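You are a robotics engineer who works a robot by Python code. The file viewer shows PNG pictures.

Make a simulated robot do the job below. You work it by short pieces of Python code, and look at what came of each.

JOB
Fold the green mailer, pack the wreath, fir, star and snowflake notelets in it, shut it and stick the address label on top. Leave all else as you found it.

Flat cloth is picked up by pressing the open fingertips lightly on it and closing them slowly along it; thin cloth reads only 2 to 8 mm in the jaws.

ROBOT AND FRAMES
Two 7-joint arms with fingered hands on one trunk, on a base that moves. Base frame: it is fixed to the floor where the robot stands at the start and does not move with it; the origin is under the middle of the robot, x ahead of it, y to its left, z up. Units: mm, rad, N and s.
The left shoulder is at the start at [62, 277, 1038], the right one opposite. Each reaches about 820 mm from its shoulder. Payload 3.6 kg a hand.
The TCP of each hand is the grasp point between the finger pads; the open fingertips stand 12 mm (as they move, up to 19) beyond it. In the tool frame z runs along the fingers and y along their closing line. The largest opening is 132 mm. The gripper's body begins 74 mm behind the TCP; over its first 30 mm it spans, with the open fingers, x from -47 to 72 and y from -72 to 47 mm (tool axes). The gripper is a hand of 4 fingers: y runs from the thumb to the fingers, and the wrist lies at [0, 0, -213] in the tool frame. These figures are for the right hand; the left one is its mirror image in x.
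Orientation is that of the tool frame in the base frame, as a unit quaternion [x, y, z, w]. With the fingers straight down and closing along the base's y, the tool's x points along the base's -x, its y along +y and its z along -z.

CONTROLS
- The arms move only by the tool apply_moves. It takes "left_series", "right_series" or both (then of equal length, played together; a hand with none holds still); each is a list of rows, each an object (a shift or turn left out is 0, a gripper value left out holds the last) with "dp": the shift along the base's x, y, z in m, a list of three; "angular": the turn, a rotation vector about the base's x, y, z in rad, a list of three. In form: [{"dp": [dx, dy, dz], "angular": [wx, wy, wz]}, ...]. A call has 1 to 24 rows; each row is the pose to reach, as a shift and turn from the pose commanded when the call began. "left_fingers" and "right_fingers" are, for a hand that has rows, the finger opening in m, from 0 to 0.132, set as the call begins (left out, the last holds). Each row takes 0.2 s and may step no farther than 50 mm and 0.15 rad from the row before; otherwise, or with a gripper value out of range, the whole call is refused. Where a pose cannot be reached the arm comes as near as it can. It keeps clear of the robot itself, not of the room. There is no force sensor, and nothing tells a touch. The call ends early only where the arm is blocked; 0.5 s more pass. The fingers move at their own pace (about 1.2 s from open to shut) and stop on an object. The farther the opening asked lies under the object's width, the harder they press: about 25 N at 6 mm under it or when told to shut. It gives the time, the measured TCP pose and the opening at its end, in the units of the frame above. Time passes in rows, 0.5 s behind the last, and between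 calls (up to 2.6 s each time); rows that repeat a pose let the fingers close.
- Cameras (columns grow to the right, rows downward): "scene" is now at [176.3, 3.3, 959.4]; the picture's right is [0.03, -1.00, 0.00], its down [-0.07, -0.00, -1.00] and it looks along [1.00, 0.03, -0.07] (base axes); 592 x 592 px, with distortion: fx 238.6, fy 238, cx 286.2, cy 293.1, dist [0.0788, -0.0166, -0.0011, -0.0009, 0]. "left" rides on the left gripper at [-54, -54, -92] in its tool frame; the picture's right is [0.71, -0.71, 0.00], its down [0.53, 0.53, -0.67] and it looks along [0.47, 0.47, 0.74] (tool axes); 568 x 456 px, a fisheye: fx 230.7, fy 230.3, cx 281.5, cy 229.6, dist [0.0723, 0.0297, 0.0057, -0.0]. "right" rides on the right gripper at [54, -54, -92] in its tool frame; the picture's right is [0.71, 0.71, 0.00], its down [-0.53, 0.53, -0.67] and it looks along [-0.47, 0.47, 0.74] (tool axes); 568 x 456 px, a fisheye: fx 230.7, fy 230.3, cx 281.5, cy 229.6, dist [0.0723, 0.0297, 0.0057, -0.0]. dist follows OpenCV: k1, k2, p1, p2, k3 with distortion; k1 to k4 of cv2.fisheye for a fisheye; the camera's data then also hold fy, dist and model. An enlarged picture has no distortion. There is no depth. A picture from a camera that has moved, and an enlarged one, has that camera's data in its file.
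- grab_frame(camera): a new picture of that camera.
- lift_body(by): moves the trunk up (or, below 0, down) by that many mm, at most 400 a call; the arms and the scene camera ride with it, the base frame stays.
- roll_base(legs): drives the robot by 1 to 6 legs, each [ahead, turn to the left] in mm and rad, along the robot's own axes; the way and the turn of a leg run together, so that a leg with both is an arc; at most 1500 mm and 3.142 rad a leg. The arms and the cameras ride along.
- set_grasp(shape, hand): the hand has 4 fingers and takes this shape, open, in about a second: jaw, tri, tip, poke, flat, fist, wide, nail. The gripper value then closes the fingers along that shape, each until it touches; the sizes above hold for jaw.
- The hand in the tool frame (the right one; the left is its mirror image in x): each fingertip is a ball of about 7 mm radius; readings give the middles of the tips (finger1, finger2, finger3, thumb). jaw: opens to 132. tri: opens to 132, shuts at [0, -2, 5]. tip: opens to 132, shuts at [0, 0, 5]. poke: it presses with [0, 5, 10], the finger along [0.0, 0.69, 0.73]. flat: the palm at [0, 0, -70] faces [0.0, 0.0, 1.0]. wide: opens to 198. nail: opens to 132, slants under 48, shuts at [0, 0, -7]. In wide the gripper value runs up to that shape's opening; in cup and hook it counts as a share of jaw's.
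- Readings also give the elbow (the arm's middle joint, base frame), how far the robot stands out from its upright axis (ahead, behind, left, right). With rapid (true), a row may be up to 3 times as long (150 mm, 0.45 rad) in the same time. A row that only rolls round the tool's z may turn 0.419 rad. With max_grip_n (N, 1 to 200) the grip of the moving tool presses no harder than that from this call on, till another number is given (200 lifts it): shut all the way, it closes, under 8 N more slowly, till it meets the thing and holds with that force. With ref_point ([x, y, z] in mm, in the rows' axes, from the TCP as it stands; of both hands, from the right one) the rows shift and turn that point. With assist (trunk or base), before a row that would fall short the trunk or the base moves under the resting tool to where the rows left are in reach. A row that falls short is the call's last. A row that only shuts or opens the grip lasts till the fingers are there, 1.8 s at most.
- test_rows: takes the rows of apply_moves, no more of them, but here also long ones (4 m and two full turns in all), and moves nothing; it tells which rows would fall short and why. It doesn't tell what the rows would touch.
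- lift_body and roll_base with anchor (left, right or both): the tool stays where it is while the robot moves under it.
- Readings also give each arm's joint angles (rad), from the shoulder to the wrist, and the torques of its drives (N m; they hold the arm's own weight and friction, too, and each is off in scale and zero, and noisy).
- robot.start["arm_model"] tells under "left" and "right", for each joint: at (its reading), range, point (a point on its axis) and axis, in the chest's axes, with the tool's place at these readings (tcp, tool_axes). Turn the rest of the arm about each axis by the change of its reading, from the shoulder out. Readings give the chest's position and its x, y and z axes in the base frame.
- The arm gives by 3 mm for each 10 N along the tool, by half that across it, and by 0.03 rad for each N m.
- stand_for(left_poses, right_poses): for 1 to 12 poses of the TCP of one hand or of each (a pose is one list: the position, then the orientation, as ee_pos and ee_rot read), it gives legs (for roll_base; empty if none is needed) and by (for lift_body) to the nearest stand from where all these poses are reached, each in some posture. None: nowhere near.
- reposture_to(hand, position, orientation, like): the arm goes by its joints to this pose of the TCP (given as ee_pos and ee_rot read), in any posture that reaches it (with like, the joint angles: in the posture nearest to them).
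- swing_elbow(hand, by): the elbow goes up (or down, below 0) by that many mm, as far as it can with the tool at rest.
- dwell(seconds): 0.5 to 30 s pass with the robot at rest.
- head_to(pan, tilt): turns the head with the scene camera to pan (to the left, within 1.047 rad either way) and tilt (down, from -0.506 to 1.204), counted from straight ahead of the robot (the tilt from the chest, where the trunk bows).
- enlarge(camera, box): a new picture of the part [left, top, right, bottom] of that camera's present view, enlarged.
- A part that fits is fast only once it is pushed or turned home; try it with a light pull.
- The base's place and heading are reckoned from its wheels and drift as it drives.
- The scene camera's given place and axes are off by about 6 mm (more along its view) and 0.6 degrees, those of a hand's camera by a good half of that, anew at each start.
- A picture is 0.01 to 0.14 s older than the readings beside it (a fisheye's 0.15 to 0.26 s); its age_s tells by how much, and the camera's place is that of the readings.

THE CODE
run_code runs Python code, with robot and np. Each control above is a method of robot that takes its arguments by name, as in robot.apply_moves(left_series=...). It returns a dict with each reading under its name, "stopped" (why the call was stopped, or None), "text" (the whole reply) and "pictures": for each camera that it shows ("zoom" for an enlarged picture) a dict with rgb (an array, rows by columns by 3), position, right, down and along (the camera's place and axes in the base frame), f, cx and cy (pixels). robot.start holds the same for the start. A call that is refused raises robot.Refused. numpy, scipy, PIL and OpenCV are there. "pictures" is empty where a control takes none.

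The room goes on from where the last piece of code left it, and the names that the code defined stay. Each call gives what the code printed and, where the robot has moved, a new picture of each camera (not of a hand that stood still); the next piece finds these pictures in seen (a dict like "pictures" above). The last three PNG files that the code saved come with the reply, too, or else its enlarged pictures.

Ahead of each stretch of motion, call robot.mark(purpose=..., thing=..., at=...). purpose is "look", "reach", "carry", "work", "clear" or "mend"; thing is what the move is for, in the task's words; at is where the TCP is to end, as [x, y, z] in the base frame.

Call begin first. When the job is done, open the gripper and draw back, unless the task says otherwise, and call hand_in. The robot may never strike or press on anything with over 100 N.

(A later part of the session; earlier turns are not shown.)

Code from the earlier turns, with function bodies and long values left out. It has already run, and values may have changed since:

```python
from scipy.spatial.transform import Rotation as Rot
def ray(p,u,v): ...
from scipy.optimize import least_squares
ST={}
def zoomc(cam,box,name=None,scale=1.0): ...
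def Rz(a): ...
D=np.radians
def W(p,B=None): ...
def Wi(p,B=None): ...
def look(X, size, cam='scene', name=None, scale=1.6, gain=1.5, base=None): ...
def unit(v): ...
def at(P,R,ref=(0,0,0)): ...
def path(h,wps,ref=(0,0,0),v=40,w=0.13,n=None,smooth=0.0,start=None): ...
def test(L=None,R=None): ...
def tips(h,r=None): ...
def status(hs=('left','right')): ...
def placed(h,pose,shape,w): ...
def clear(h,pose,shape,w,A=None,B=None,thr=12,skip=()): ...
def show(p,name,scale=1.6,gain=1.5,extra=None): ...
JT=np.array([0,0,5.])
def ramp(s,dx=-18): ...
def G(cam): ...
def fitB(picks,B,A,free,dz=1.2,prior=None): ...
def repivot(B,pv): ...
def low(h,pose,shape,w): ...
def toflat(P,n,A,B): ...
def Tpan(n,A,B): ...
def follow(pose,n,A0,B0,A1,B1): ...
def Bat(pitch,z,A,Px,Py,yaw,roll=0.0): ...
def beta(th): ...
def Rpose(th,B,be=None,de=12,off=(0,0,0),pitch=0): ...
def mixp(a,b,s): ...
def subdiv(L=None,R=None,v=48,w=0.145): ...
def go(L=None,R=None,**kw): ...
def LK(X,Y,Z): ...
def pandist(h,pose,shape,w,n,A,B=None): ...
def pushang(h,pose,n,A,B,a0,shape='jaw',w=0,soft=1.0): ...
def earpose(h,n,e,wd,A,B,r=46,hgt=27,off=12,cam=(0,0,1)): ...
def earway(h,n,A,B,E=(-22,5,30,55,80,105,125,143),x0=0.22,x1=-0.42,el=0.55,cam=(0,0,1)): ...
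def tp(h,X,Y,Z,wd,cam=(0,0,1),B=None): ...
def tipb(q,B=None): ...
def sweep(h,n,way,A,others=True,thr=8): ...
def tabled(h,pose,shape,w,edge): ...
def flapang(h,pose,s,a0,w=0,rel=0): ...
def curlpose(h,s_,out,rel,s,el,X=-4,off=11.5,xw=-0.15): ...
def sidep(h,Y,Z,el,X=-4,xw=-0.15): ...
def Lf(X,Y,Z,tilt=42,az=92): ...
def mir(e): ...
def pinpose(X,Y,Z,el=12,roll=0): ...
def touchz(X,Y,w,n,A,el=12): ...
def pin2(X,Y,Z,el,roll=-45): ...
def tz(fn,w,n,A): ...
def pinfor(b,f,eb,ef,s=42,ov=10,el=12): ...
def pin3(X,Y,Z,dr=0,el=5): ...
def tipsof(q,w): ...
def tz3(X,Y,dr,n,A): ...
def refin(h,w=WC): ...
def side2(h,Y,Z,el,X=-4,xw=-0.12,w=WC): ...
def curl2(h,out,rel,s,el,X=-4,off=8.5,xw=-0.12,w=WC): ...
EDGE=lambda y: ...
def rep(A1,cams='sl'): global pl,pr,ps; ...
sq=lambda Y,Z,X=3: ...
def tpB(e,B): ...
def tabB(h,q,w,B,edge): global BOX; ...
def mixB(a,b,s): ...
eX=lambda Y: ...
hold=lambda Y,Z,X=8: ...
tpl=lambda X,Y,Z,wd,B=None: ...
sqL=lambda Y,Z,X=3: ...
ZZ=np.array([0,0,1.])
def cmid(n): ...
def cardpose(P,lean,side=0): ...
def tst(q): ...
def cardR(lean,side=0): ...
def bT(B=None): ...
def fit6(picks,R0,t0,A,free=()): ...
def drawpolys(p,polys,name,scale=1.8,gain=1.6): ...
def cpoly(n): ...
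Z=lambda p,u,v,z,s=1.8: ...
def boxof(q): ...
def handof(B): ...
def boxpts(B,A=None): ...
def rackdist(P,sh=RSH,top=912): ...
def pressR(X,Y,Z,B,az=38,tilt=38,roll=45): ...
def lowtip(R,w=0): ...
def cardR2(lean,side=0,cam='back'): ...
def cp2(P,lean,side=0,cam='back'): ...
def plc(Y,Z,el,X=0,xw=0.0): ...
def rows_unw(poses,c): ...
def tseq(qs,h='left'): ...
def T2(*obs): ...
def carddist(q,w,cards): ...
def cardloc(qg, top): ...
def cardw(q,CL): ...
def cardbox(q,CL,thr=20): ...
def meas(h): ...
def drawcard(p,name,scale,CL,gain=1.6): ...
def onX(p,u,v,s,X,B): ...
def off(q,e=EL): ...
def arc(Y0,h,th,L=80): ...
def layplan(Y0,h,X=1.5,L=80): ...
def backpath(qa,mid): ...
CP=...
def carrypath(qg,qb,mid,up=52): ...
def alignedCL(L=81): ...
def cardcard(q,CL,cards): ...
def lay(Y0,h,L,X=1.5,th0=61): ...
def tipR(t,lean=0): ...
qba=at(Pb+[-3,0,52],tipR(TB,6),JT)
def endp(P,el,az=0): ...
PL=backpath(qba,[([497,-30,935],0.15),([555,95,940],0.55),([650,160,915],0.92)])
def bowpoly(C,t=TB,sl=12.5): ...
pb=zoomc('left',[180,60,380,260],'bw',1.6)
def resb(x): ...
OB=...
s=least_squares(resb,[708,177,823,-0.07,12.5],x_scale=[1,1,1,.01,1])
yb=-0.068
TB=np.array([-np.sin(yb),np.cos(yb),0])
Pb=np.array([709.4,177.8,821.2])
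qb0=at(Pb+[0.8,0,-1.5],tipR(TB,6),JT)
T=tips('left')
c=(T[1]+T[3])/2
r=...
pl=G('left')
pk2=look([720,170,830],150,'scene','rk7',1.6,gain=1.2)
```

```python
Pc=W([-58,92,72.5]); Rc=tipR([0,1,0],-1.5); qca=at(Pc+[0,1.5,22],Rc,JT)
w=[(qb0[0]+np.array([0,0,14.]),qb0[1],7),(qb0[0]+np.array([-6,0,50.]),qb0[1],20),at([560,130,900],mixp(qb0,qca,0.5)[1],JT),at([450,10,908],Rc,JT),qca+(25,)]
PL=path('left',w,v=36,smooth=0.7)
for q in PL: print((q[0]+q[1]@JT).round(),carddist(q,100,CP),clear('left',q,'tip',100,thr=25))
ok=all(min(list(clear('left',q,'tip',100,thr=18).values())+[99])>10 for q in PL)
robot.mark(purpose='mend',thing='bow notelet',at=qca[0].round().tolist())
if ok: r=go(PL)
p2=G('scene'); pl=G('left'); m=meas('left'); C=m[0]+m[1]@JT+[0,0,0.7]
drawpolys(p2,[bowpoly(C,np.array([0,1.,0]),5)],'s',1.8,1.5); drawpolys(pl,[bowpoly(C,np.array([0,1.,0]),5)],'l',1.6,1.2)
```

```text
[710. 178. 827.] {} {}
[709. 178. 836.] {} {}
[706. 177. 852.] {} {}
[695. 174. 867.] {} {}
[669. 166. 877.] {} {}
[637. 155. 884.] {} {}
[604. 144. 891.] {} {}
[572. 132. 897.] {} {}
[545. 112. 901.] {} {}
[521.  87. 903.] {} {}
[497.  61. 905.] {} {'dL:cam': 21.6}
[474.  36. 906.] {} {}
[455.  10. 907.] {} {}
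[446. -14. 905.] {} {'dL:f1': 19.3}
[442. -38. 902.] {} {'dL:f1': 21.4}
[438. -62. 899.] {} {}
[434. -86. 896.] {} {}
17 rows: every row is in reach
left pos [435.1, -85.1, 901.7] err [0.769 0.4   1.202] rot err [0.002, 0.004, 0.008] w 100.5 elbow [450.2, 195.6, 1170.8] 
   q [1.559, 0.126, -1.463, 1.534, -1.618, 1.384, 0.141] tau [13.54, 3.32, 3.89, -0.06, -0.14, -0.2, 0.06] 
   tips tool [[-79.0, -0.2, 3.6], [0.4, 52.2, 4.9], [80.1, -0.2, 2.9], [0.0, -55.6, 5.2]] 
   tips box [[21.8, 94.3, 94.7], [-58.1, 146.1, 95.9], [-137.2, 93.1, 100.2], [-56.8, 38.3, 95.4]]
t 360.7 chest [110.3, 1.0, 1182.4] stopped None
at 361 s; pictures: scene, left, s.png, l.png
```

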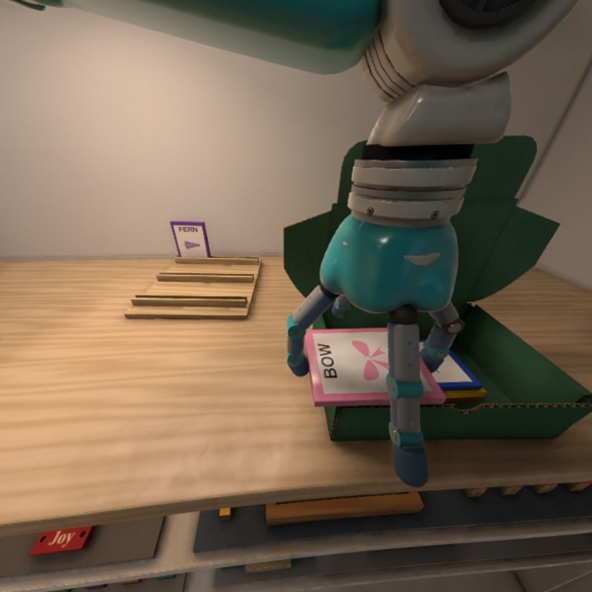

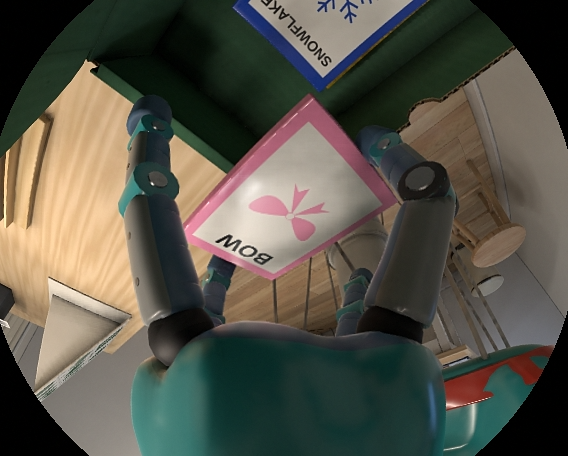

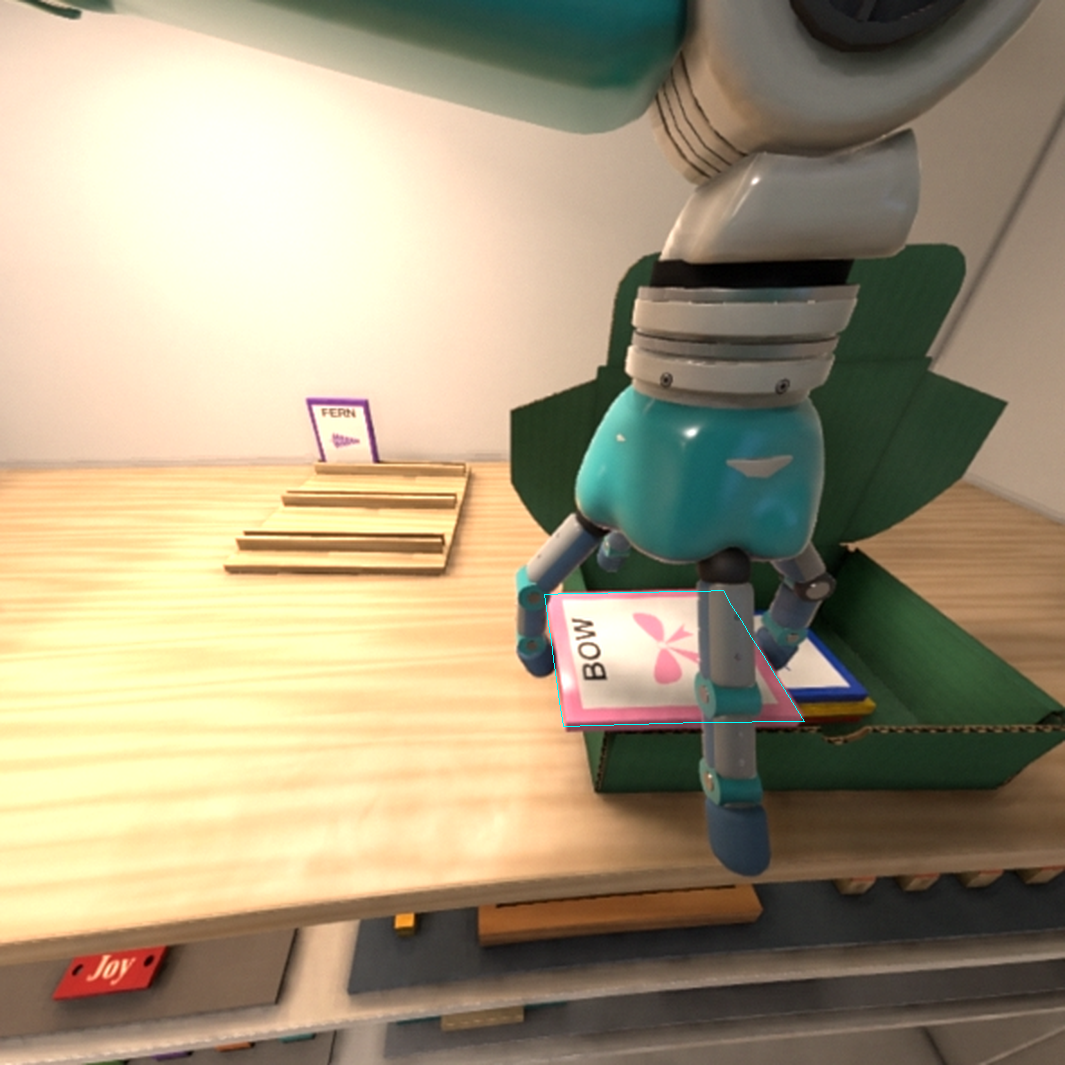

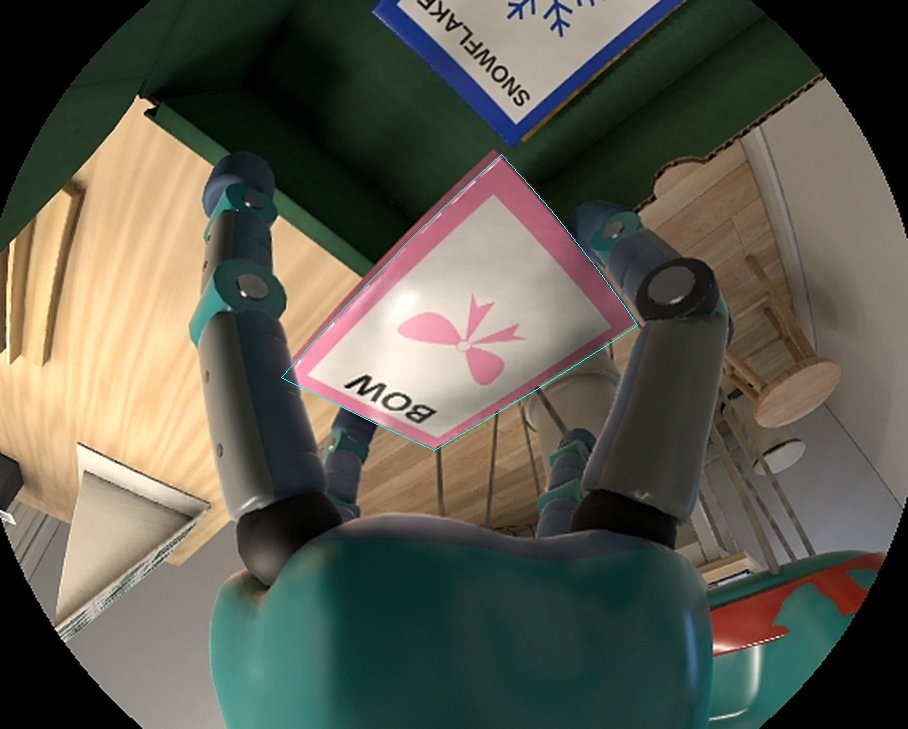

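```python
qc=at(Pc+[-0.5,0,-2.0],tipR([0,1,0],-4),JT)
robot.mark(purpose='mend',thing='bow notelet',at=qc[0].round().tolist())
r=go(path('left',[(qc[0]+np.array([0,0,5.]),qc[1],10),qc+(3,)],smooth=0.3),quiet=True); print(Wi(tips('left')).round(1))
r=go([qc,qc],lf=126,max_grip_n=200)
p2=G('scene'); pl=G('left'); show(pl,'l',1.6,gain=1.2); pk=look(W([-58,92,70]),220,'scene','pk7',1.6,gain=1.5)
```

```text
4 rows: every row is in reach
[[  20.    92.6   68.5]
 [ -59.7  144.5   72.6]
 [-138.7   91.6   80.3]
 [ -58.6   36.7   72.5]]
2 rows: every row is in reach
left pos [433.6, -86.7, 878.9] err [-0.449  0.3    2.412] rot err [-0.002, 0.0, 0.006] w 126.3 elbow [447.3, 198.8, 1154.2] 
   q [1.511, 0.103, -1.485, 1.477, -1.618, 1.356, 0.094] tau [13.66, 2.67, 3.63, -0.17, -0.03, -0.12, 0.0] 
   tips tool [[-93.8, 0.3, -7.0], [0.0, 70.0, 5.1], [95.4, 0.3, -8.9], [-0.1, -69.5, 5.7]] 
   tips box [[35.5, 93.2, 78.3], [-59.4, 162.3, 72.7], [-153.1, 92.1, 93.5], [-58.5, 22.8, 72.3]]
t 363.4 chest [110.3, 0.9, 1182.4] stopped None
at 363 s; pictures: scene, left, l.png, pk7.png
```

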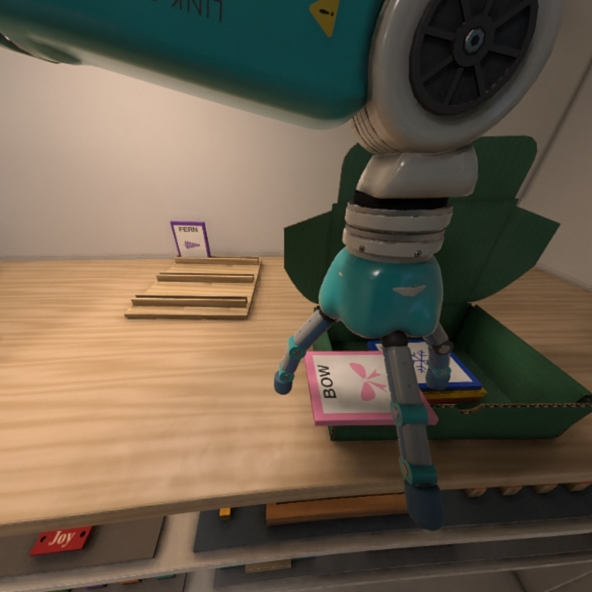

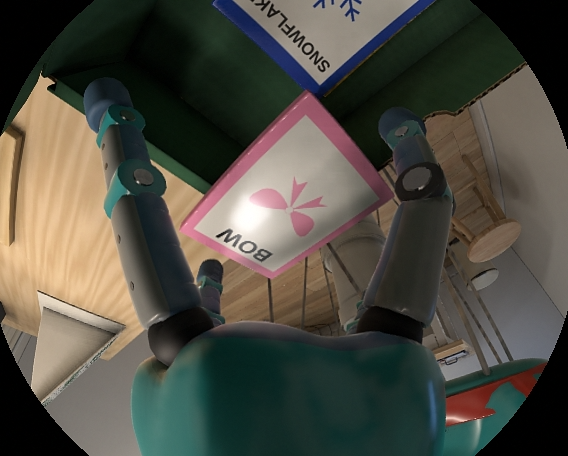

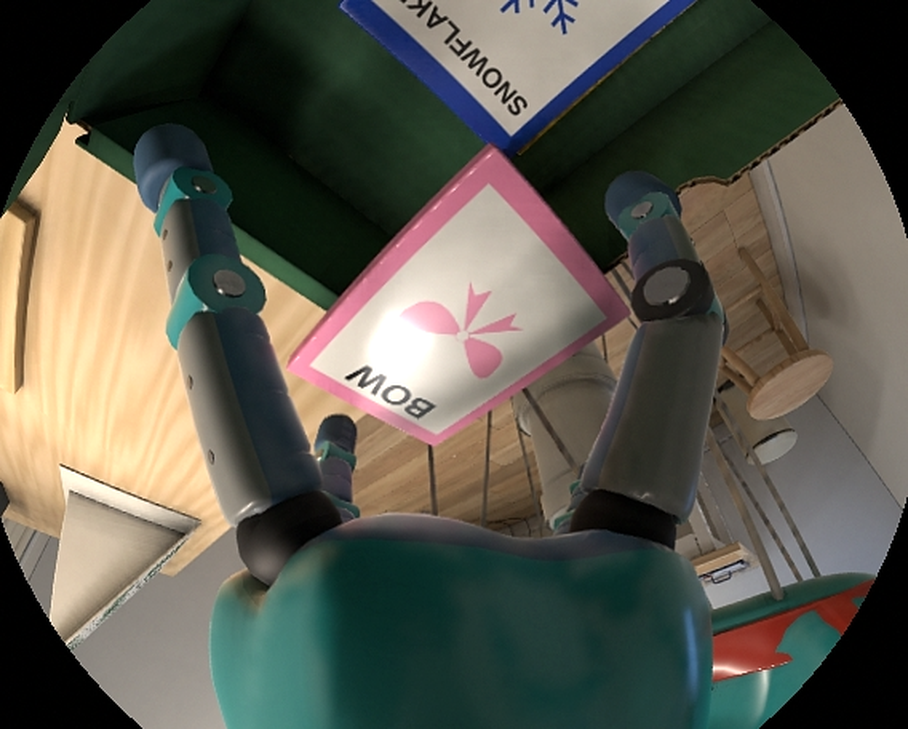

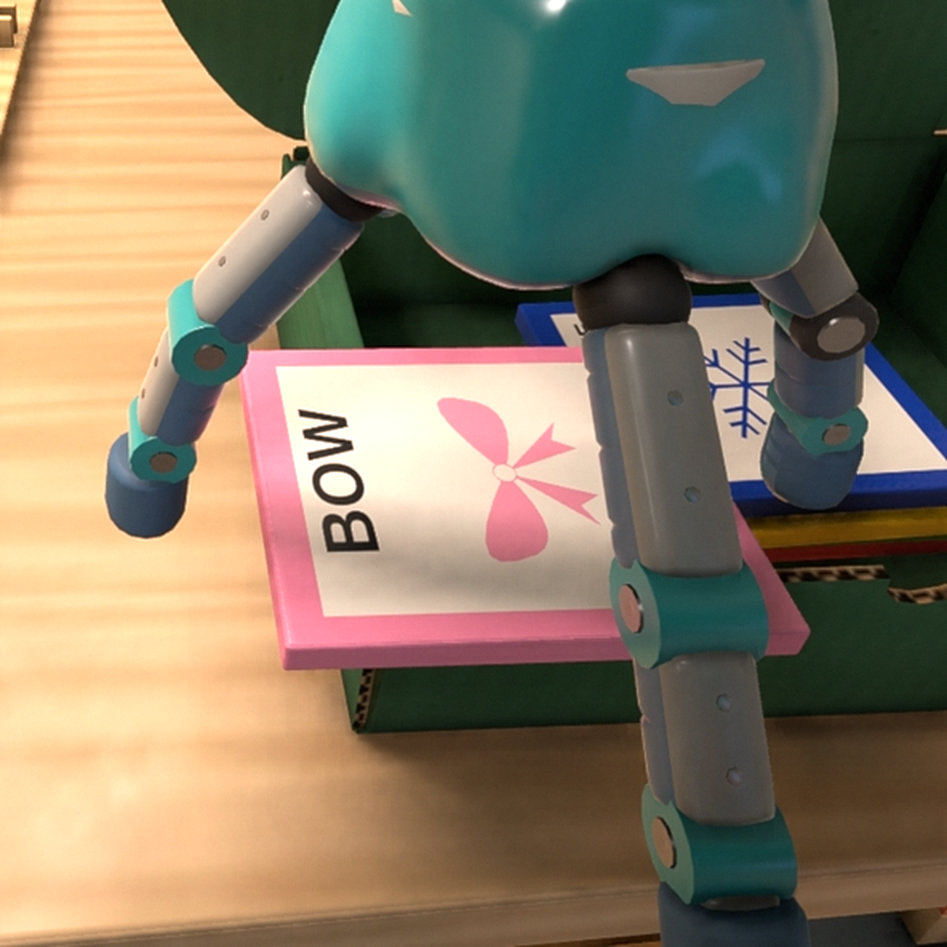

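```python
def cardP(x):
    R=Rot.from_rotvec(x[3:6]).as_matrix(); return [x[:3]+R@np.array([b*37.5,a*50,4.5]) for a,b in ((1,1),(1,-1),(-1,-1),(-1,1))]
def resb(x):
    P=cardP(x); r=[]
    for p,u,v,s,k,w in OB:
        o,d=ray(p,(u+.5)/s-.5,(v+.5)/s-.5); r+=list(w*((P[k]-o)-d*((P[k]-o)@d)))
    return np.array(r)
OB=[(pl,291,365,1.6,0,1),(pl,432,445,1.6,1,1),(pl,629,313,1.6,2,1),(pl,495,153,1.6,3,1),(pk,240,352,1.6,0,0.6),(pk,281,650,1.6,1,0.6),(pk,809,634,1.6,2,0.6)]
s=least_squares(resb,[*Pc,0,0,0],x_scale=[1,1,1,.01,.01,.01]); print(Wi(s.x[:3]),np.degrees(s.x[3:]),np.linalg.norm(s.fun.reshape(-1,3),axis=1))
Rk=Rot.from_rotvec(s.x[3:]).as_matrix(); Pg=s.x[:3]+Rk@np.array([0,35.,0]); print(Wi(Pg))
qf=endp(Pg,9); qfa=(qf[0]+np.array([0,42,4.]),qf[1]); q0=ST['cmd_left'][:2]
m1=(q0[0]+np.array([0,2,26.]),q0[1]); m2=at(W([-58,150,128]),mixp(q0,qf,0.22)[1],JT)
PA=path('left',[m1+(16,),m2],v=36,smooth=0.5)
def bowdist(q,shape,w):
    S=placed('left',q,shape,w); l=np.abs((S[:,:3]-s.x[:3])@Rk)-[37.5,50,4.5]; return round(float((np.linalg.norm(np.maximum(l,0),axis=1)-S[:,3]).min()),1)
for q in PA: print(tipb(q).round(),bowdist(q,'tip',126),clear('left',q,'tip',126,thr=20))
m3=at(W([-58,190,105]),mixp(q0,qf,0.65)[1],JT)
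PB=path('left',[m3,qfa],v=36,smooth=0.6,start=m2)
for i,q in enumerate(PB): w=max(42,130-22*i); print(tipb(q).round(),w,bowdist(q,'jaw',w),clear('left',q,'jaw',w,thr=20),placed('left',q,'jaw',w)[:,2].min().round())
print(tseq(PA[1::2]+PB[1::2]+[qf]))
```

```text
[-59.567  92.763  68.421] [ 1.262 -0.017 -0.032] [2.23  0.92  1.201 1.959 1.184 1.489 1.451]
[-59.548 127.755  69.192]
[-58.  93.  84.] 15.7 {'front:th': 18.4}
[-58.  98.  97.] 22.2 {}
[-58. 114. 108.] 35.5 {}
[-58. 132. 118.] 51.5 {}
[-58. 150. 128.] 67.2 {}
[-58. 157. 124.] 130 45.0 {} 899.0
[-58. 164. 119.] 108 39.9 {} 894.0
[-58. 172. 115.] 86 38.8 {} 891.0
[-58. 179. 111.] 64 41.5 {} 890.0
[-58. 185. 107.] 42 45.1 {} 890.0
[-58. 187. 101.] 42 44.1 {} 884.0
[-59. 183.  94.] 42 38.6 {} 876.0
[-59. 179.  87.] 42 33.3 {} 866.0
[-59. 174.  80.] 42 28.2 {} 855.0
[-60. 170.  73.] 42 23.2 {} 844.0
every row is in reach
at 363 s; pictures: scene
```

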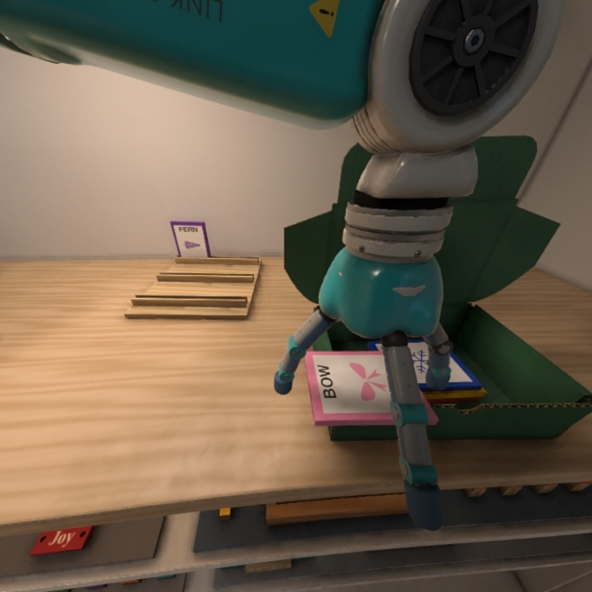

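```python
robot.mark(purpose='mend',thing='bow notelet',at=qfa[0].round().tolist())
r=go(PA,quiet=True)
r=robot.set_grasp(shape='jaw',hand='left'); ST['r']=r
qfa=(qf[0]+np.array([0,34,4.]),qf[1])
PB=path('left',[m3,qfa],v=36,smooth=0.6)
r=go(PB,lf=44,max_grip_n=200)
def cardpolys(x): P=np.array(cardP(x)); n=Rot.from_rotvec(x[3:6]).as_matrix()[:,2]; return [P,P-9*n]
p2=G('scene'); pl=G('left'); drawpolys(pl,cardpolys(s.x),'l',1.6,1.4); drawpolys(p2,cardpolys(s.x),'s',1.8,1.4)
```

```text
5 rows: every row is in reach
10 rows: every row is in reach
left pos [433.1, -11.9, 875.0] err [0.448 0.407 0.026] rot err [-0.001, 0.0, 0.003] w 43.2 elbow [267.8, 434.4, 943.7] 
   q [0.408, 0.616, -0.944, 1.833, -1.143, 0.553, -0.599] tau [8.67, 2.19, 1.83, 3.81, 0.16, -0.25, 0.03] 
   tips tool [[-27.6, 0.5, 5.0], [0.3, 28.4, 5.0], [27.4, 0.5, 5.2], [0.6, -27.9, 5.3]] 
   tips box [[-39.9, 165.3, 53.6], [-79.4, 165.2, 53.6], [-78.8, 159.0, 92.0], [-39.8, 158.8, 93.1]]
t 368.8 chest [110.2, 0.9, 1182.4] stopped None
at 369 s; pictures: scene, left, l.png, s.png
```

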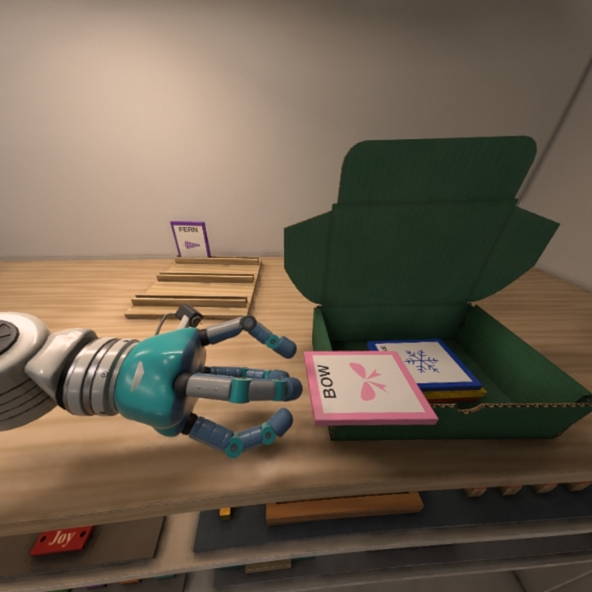

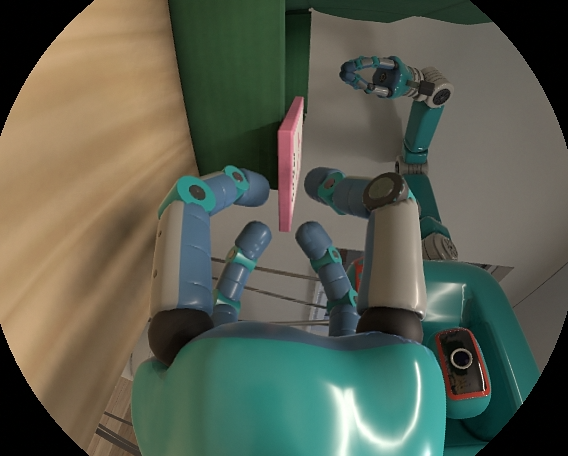

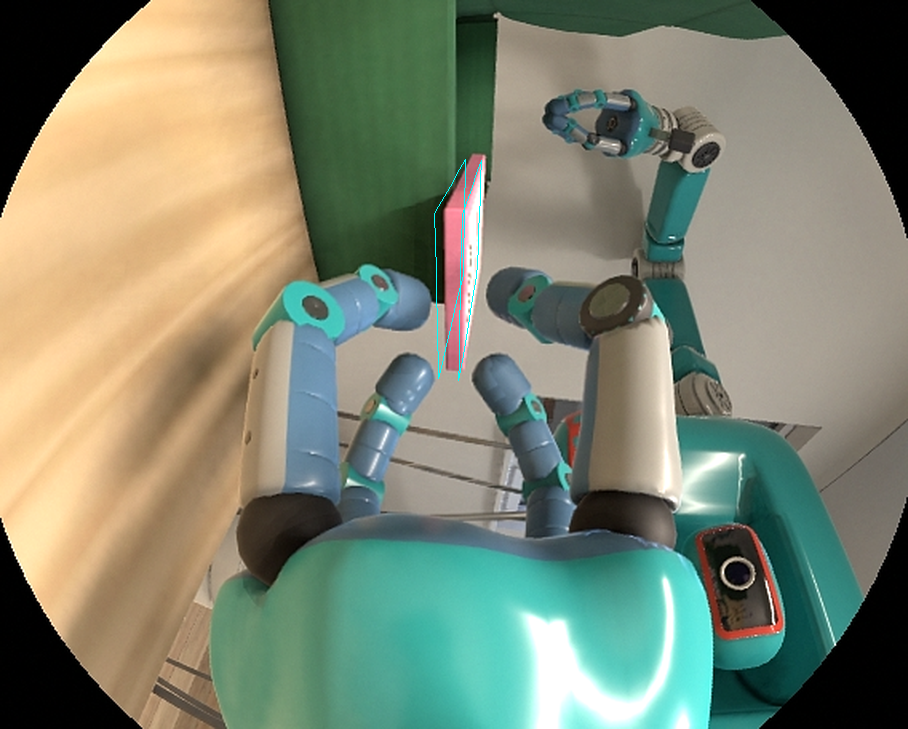

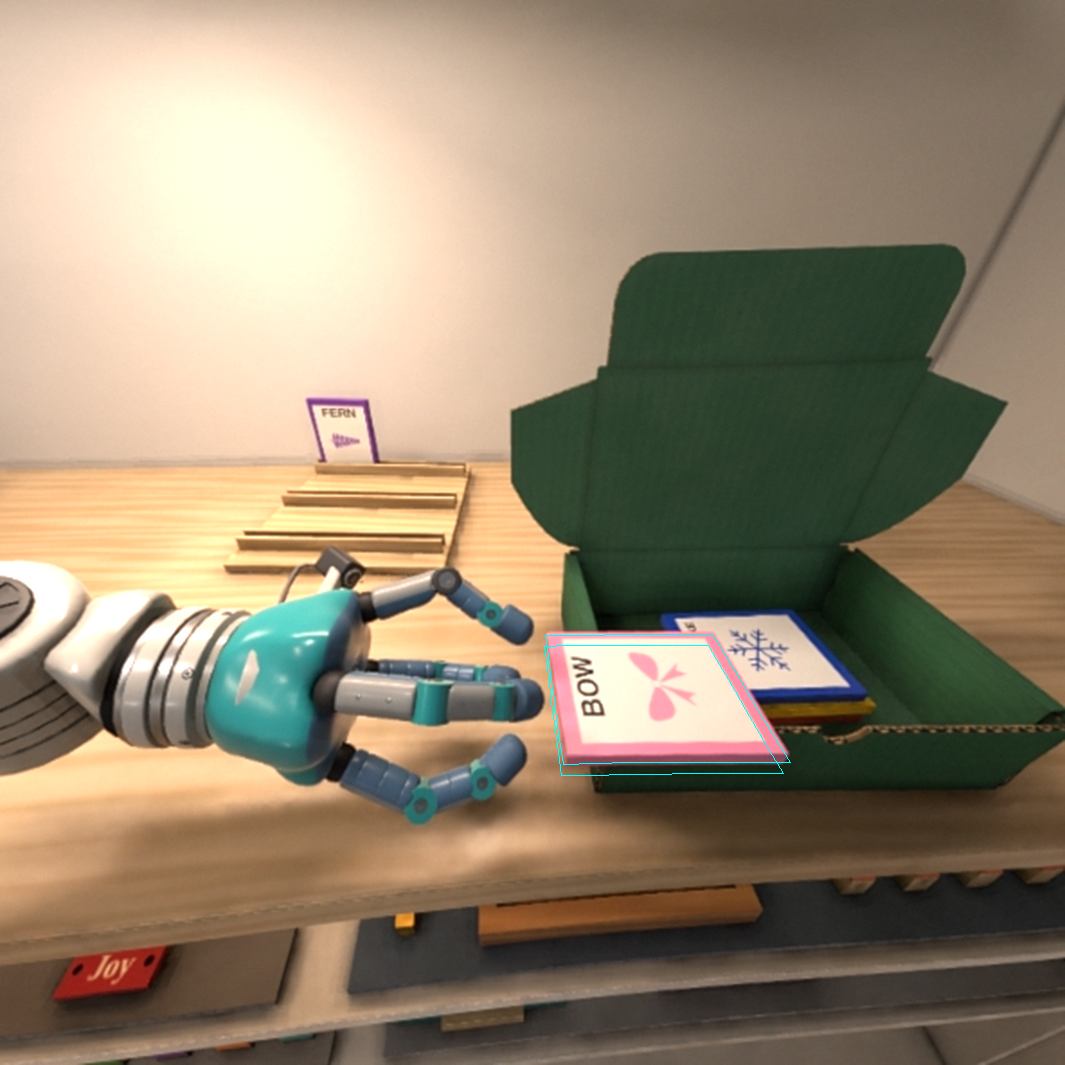

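```python
qf=endp(W([-58.5,126,71.8]),7)
robot.mark(purpose='mend',thing='bow notelet',at=qf[0].round().tolist())
r=go(path('left',[qf+(11,)],smooth=0.3),quiet=True); print(Wi(tips('left')).round(1))
r=go([qf],lf=0,max_grip_n=7)
p2=G('scene'); pl=G('left'); show(pl,'l',1.6,gain=1.3); pk=look(W([-58,120,70]),220,'scene','pk7',1.6,gain=1.5)
```

```text
4 rows: every row is in reach
[[-38.8 126.4  51. ]
 [-79.3 126.3  51.3]
 [-78.5 121.4  89.9]
 [-38.8 122.1  90.8]]
1 rows: every row is in reach
left pos [433.3, -50.0, 872.8] err [-0.4   -1.963 -0.609] rot err [-0.003, 0.004, 0.004] w 12.3 elbow [273.0, 402.0, 931.7] 
   q [0.428, 0.51, -0.972, 1.763, -1.159, 0.527, -0.614] tau [8.27, 1.09, 1.73, 3.71, 0.21, -0.14, -0.05] 
   tips tool [[-12.7, 0.2, 5.1], [-0.1, 13.5, 4.4], [10.7, -0.4, 4.5], [-0.5, -11.6, 4.6]] 
   tips box [[-50.1, 125.1, 62.1], [-68.4, 125.7, 61.8], [-66.1, 123.6, 79.1], [-50.3, 123.5, 79.0]]
t 372.0 chest [110.1, 0.9, 1182.4] stopped None
at 372 s; pictures: scene, left, l.png, pk7.png
```

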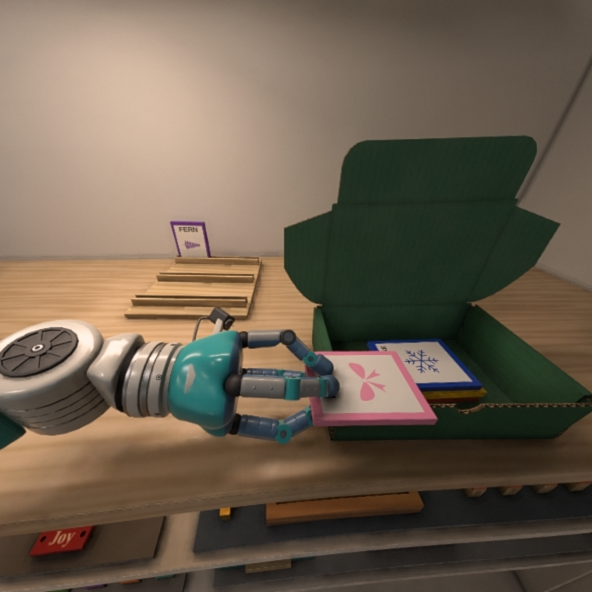

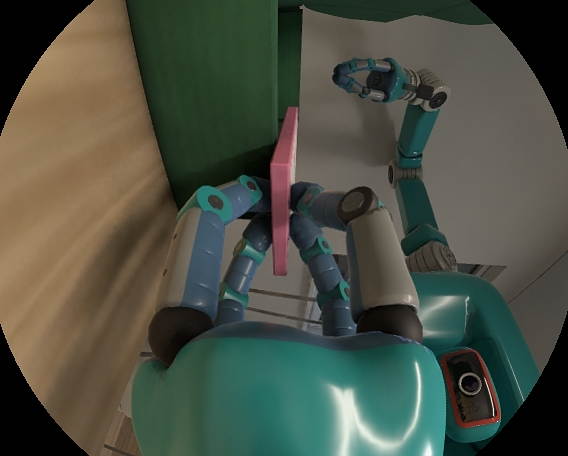

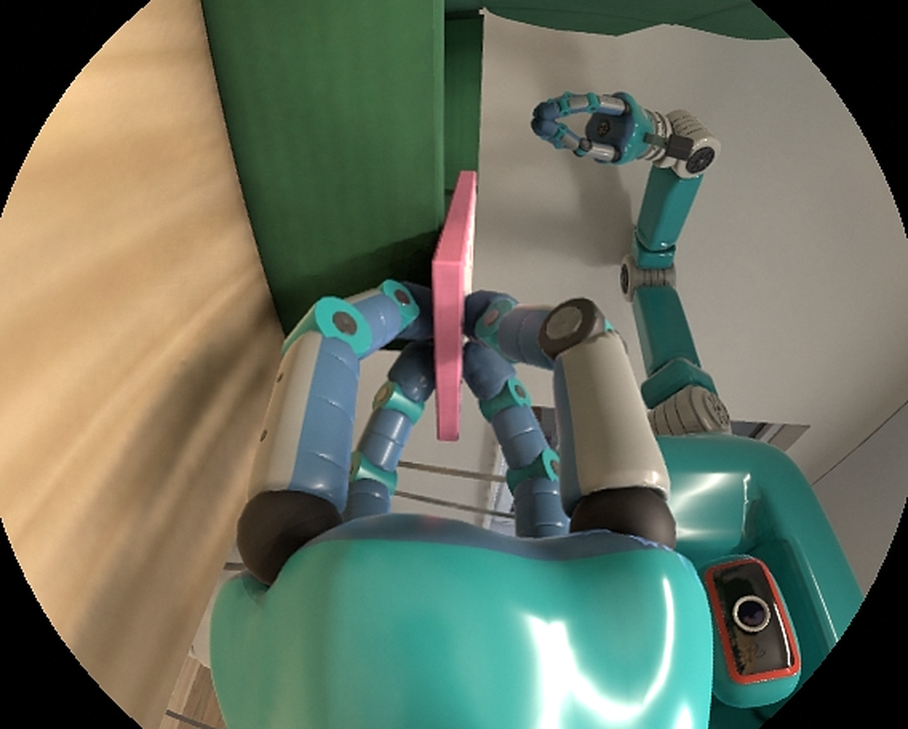

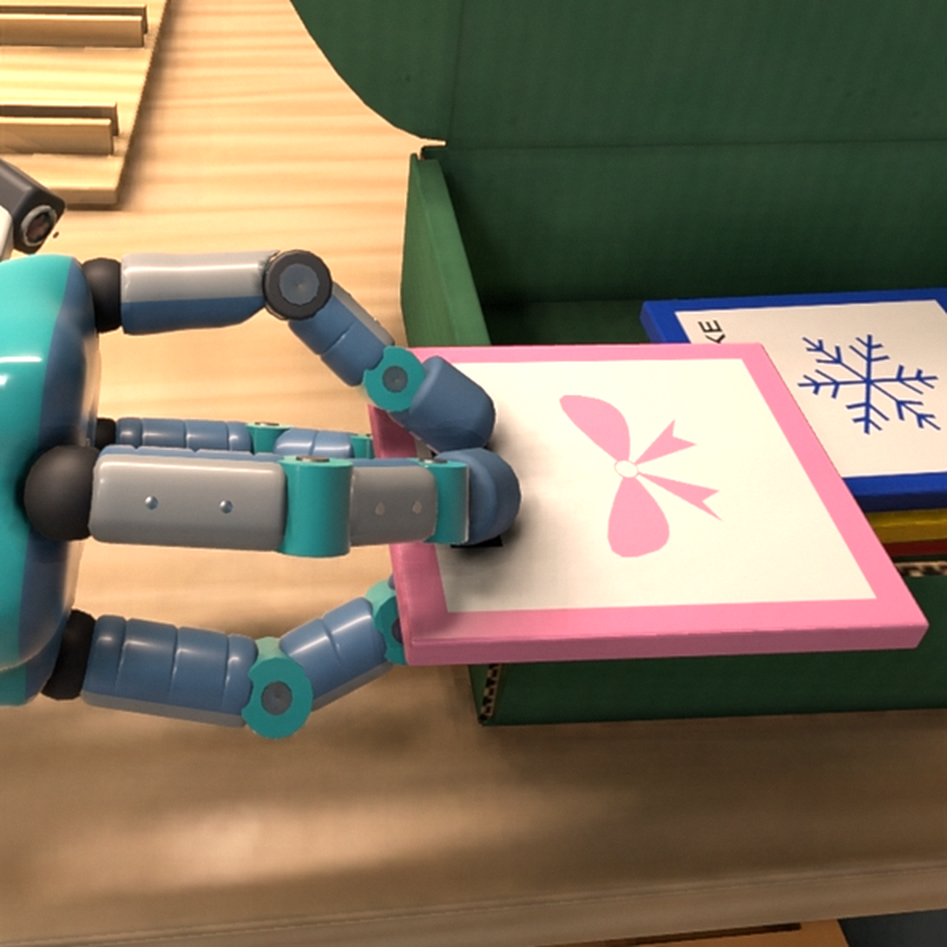

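```python
ys=-0.055; NR2=np.array([np.cos(ys),np.sin(ys),0]); TR2=np.cross(ZZ,NR2)
qia=cp2([658.5,93,925],0,cam='right'); q0=ST['cmd_left'][:2]
print('face normal',qia[1]@q0[1].T@ZZ)
c=unit([-1,-1,0]); sd=np.cross([0,0,1.],c)
def bowCL(L=82,t=4.5): return np.array([a*37.5*c+b*t*sd+[0,0,5+L-100+k*100] for k in (0,1) for a,b in ((1,1),(1,-1),(-1,-1),(-1,1))])
CL=bowCL()
w=[(q0[0]+np.array([0,3,22.]),q0[1],11),at(W([-52,185,118]),mixp(q0,qia,0.2)[1],JT),at([520,105,940],mixp(q0,qia,0.62)[1],JT),at([610,105,945],mixp(q0,qia,0.93)[1],JT),qia+(22,)]
PL=path('left',w,v=36,w=0.13,smooth=0.7); bad=0
for q in PL:
    a,b=cardbox(q,CL),clear('left',q,'jaw',16,thr=20); print((q[0]+q[1]@JT).round(),cardw(q,CL)[:,2].min().round(),a,b)
test(PL)
```

```text
face normal [-0.991  0.055  0.122]
[434. -51. 883.] 869.0 {'front': 3.1, 'efL': 17.0, 'outL': 8.9, 'spL': 8.1, 'inL': 8.3} {'front:f2': 12.8, 'efL:f1': 12.7, 'efL:f2': 12.7, 'outL:f1': 8.5, 'outL:f2': 8.5, 'spL:f1': 8.5, 'spL:f2': 8.5, 'inL:f1': 14.2, 'inL:f2': 14.2}
[434. -47. 893.] 879.0 {'front': 12.8, 'outL': 17.9, 'spL': 17.3, 'inL': 17.3} {'outL:f1': 17.4, 'outL:f2': 17.4, 'spL:f1': 17.4, 'spL:f2': 17.4}
[436. -34. 901.] 880.0 {'front': 15.4} {}
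[437. -18. 909.] 879.0 {'front': 16.7} {}
[441.  -1. 916.] 878.0 {'front': 16.8, 'efL': 19.1, 'outL': 16.6, 'spL': 15.8, 'inL': 15.8} {}
[448.  14. 920.] 875.0 {'outL': 17.4, 'spL': 17.5} {}
[458.  29. 924.] 871.0 {} {}
[470.  43. 927.] 867.0 {} {}
[481.  57. 930.] 864.0 {} {}
[493.  71. 933.] 862.0 {} {}
[504.  86. 936.] 860.0 {} {}
[517.  98. 939.] 859.0 {} {}
[532. 104. 940.] 857.0 {} {}
[549. 105. 941.] 856.0 {} {}
[567. 105. 942.] 856.0 {} {}
[584. 105. 943.] 857.0 {} {}
[602. 105. 944.] 858.0 {} {}
[620. 102. 940.] 856.0 {} {}
[639.  98. 933.] 850.0 {} {}
[658.  93. 925.] 843.0 {} {}
20 rows: every row is in reach
at 372 s; pictures: scene
```

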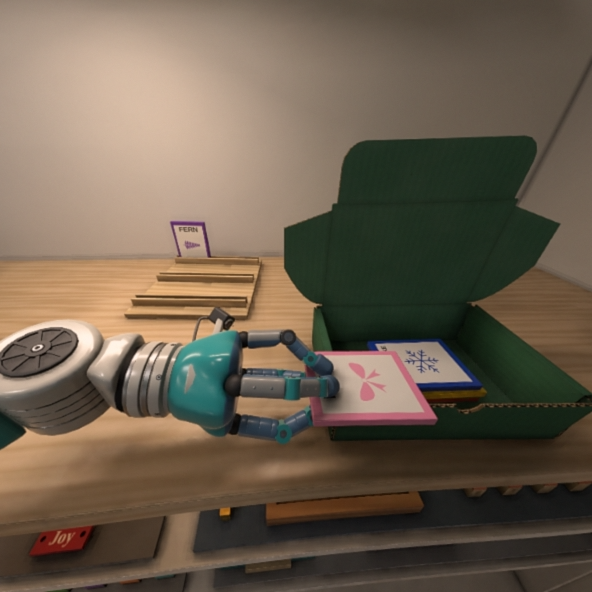

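```python
w=[(q0[0]+np.array([0,3,28.]),q0[1],12),at(W([-52,185,126]),mixp(q0,qia,0.2)[1],JT),at([520,105,943],mixp(q0,qia,0.62)[1],JT),at([610,105,945],mixp(q0,qia,0.93)[1],JT),qia+(22,)]
PL=path('left',w,v=36,w=0.13,smooth=0.7)
robot.mark(purpose='mend',thing='bow notelet',at=qia[0].round().tolist())
r=go(PL)
pl=G('left'); show(pl,'l',1.6,gain=1.2); pb=zoomc('left',[235,95,335,195],'ins',1.6); show(pb,'b',1.6,gain=1.2)
G('scene'); pk=look([655,93,860],110,'scene','pk7',1.6,gain=1.3)
```

```text
20 rows: every row is in reach
left pos [659.5, 91.5, 930.2] err [ 1.  -1.5  0.2] rot err [0.001, 0.008, -0.0] w 11.7 elbow [459.7, 296.8, 1167.7] 
   q [1.443, 0.429, -1.276, 1.065, -1.642, 1.508, -1.506] tau [16.79, 4.36, 2.8, -0.09, -0.08, -0.18, 0.02] 
   tips tool [[-12.7, 0.2, 5.1], [-0.1, 13.5, 4.4], [12.2, -0.7, 4.9], [-0.5, -11.6, 4.6]] 
   tips box [[175.9, 261.2, 124.0], [177.4, 279.4, 124.7], [158.6, 279.1, 124.4], [159.0, 262.4, 124.7]]
t 376.5 chest [110.5, 0.9, 1182.4] stopped None
at 376 s; pictures: scene, left, l.png, b.png, pk7.png
```

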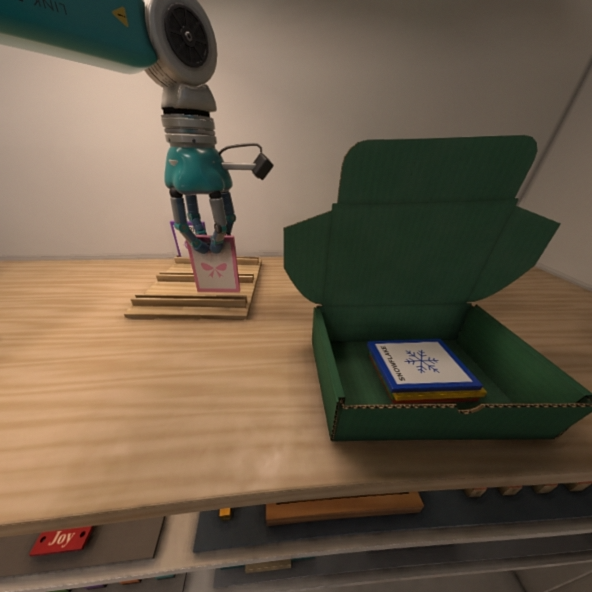

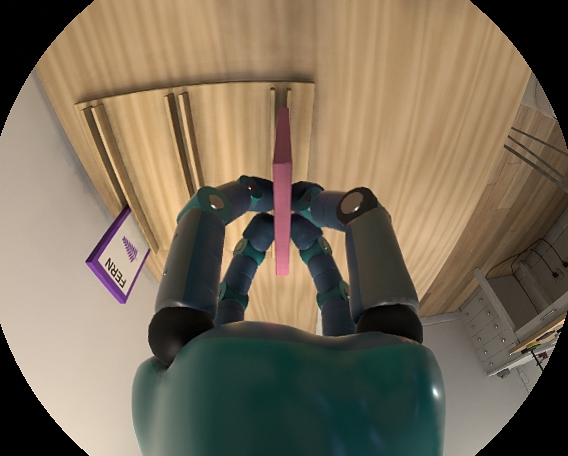

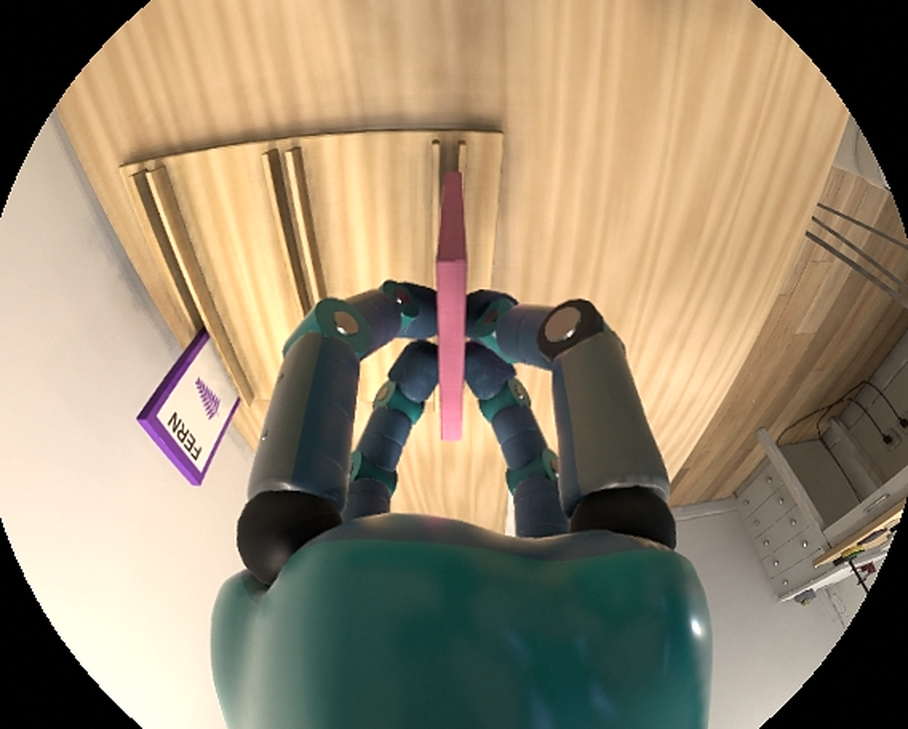

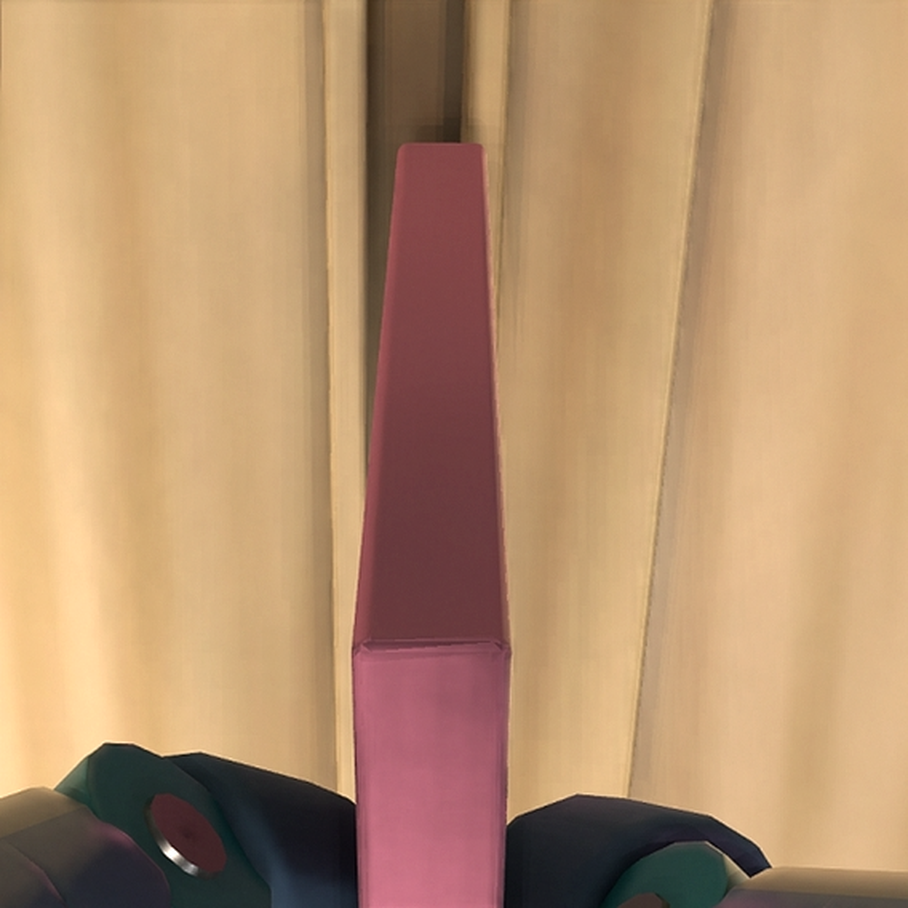

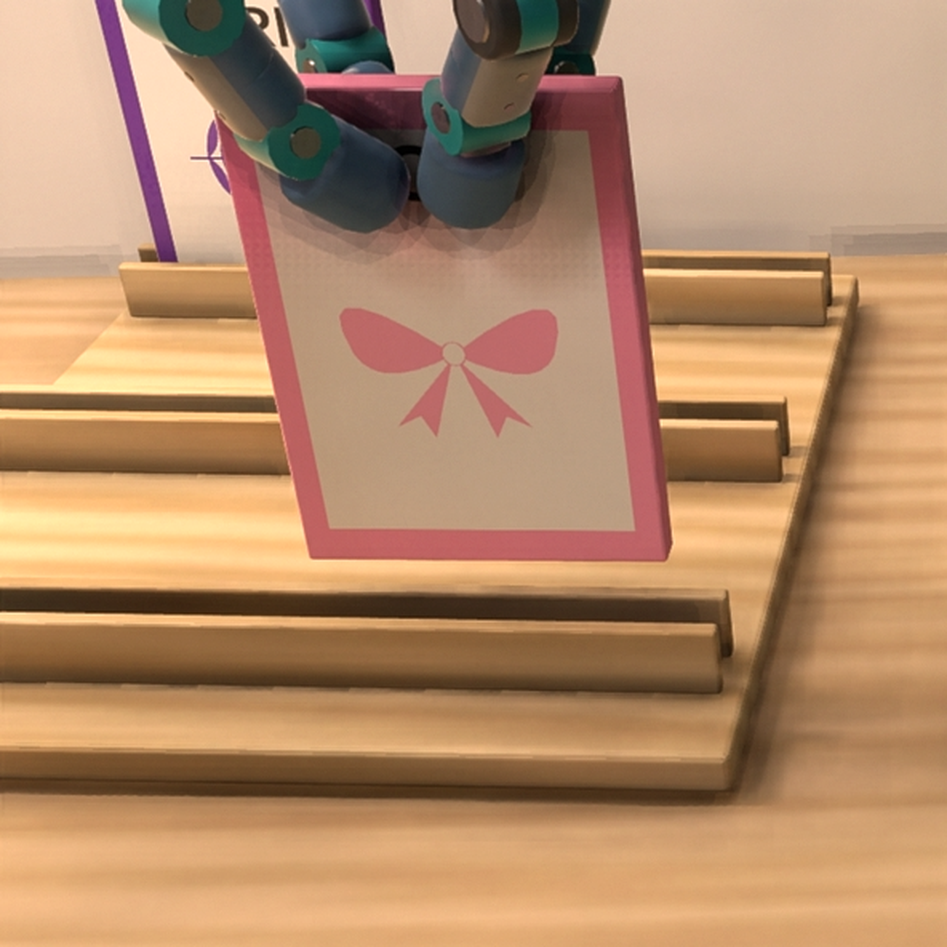

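```python
f=lambda P: (round(float((P-[658.5,93,0])@NR2),2),round(float((P-[658.5,93,0])@TR2),1))
print('card bottom',f(Z(pb,398,145,843,1.6)),f(Z(pb,486,145,843,1.6)))
print('card top near',f(Z(pb,354,648,943,1.6)),f(Z(pb,510,648,943,1.6)),'far',f(Z(pl,442,439,943,1.6)),f(Z(pl,461,439,943,1.6)),'near(pl)',f(Z(pl,437,262,943,1.6)),f(Z(pl,467,262,943,1.6)))
print('slot',[f(Z(pb,u,v,825.5,1.6)) for u,v in ((366,10),(469,10),(366,140),(464,140),(366,450))])
print('rear rail back edge',[f(Z(pb,u,v,825.5,1.6)) for u,v in ((324,10),(330,400),(337,780))],'front rail front',[f(Z(pb,u,v,825.5,1.6)) for u,v in ((510,10),(503,250))])
print('base front',[f(Z(pb,u,v,810,1.6)) for u,v in ((712,10),(675,400),(630,790))])
print(T2((pb,486,145,1.6),(pk,666,560,1.6)))
```

```text
card bottom (3.26, -37.5) (-4.49, -37.5)
card top near (4.97, -38.3) (-2.36, -38.3) far (4.84, 30.2) (-2.0, 30.3) near(pl) (5.0, -38.2) (-2.13, -38.2)
slot [(6.22, -44.8), (-3.31, -44.7), (6.44, -34.1), (-3.01, -34.1), (7.04, -4.5)]
rear rail back edge [(10.11, -44.8), (10.72, -9.8), (11.38, 35.1)] front rail front [(-7.1, -44.7), (-7.07, -24.3)]
base front [(-28.02, -42.2), (-27.84, -4.4), (-26.55, 45.5)]
(array([651.932,  55.699, 840.842]), [0.6, 0.6])
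at 376 s; pictures: none, as the robot has not moved
```

```python
Rn=Rz(-0.016)@qia[1]; Pi=np.array([658.5,93,925])+2.9*NR2
qi1=at(Pi+[0,0,-13],Rn,JT)
r=go(path('left',[qi1+(6.5,)]))
pl=G('left'); pb=zoomc('left',[255,95,315,155],'ins',1.6); show(pb,'b',1.6,gain=1.3)
G('scene'); pk=look([655,93,835],80,'scene','pk7',1.6,gain=1.3)
```

```text
3 rows: every row is in reach
left pos [662.2, 91.7, 917.5] err [ 0.804 -1.141  0.5  ] rot err [0.003, 0.003, 0.007] w 11.7 elbow [462.2, 296.5, 1161.1] 
   q [1.428, 0.414, -1.286, 1.042, -1.655, 1.485, -1.527] tau [17.13, 4.38, 2.79, 0.17, -0.11, -0.21, 0.04] 
   tips tool [[-12.7, 0.2, 5.1], [-0.1, 13.5, 4.4], [11.1, 0.0, 4.7], [-0.5, -11.6, 4.6]] 
   tips box [[178.5, 261.3, 111.3], [180.2, 279.6, 112.1], [162.7, 279.1, 111.8], [161.6, 262.7, 111.9]]
t 377.6 chest [110.5, 0.9, 1182.4] stopped None
at 378 s; pictures: scene, left, b.png, pk7.png
```

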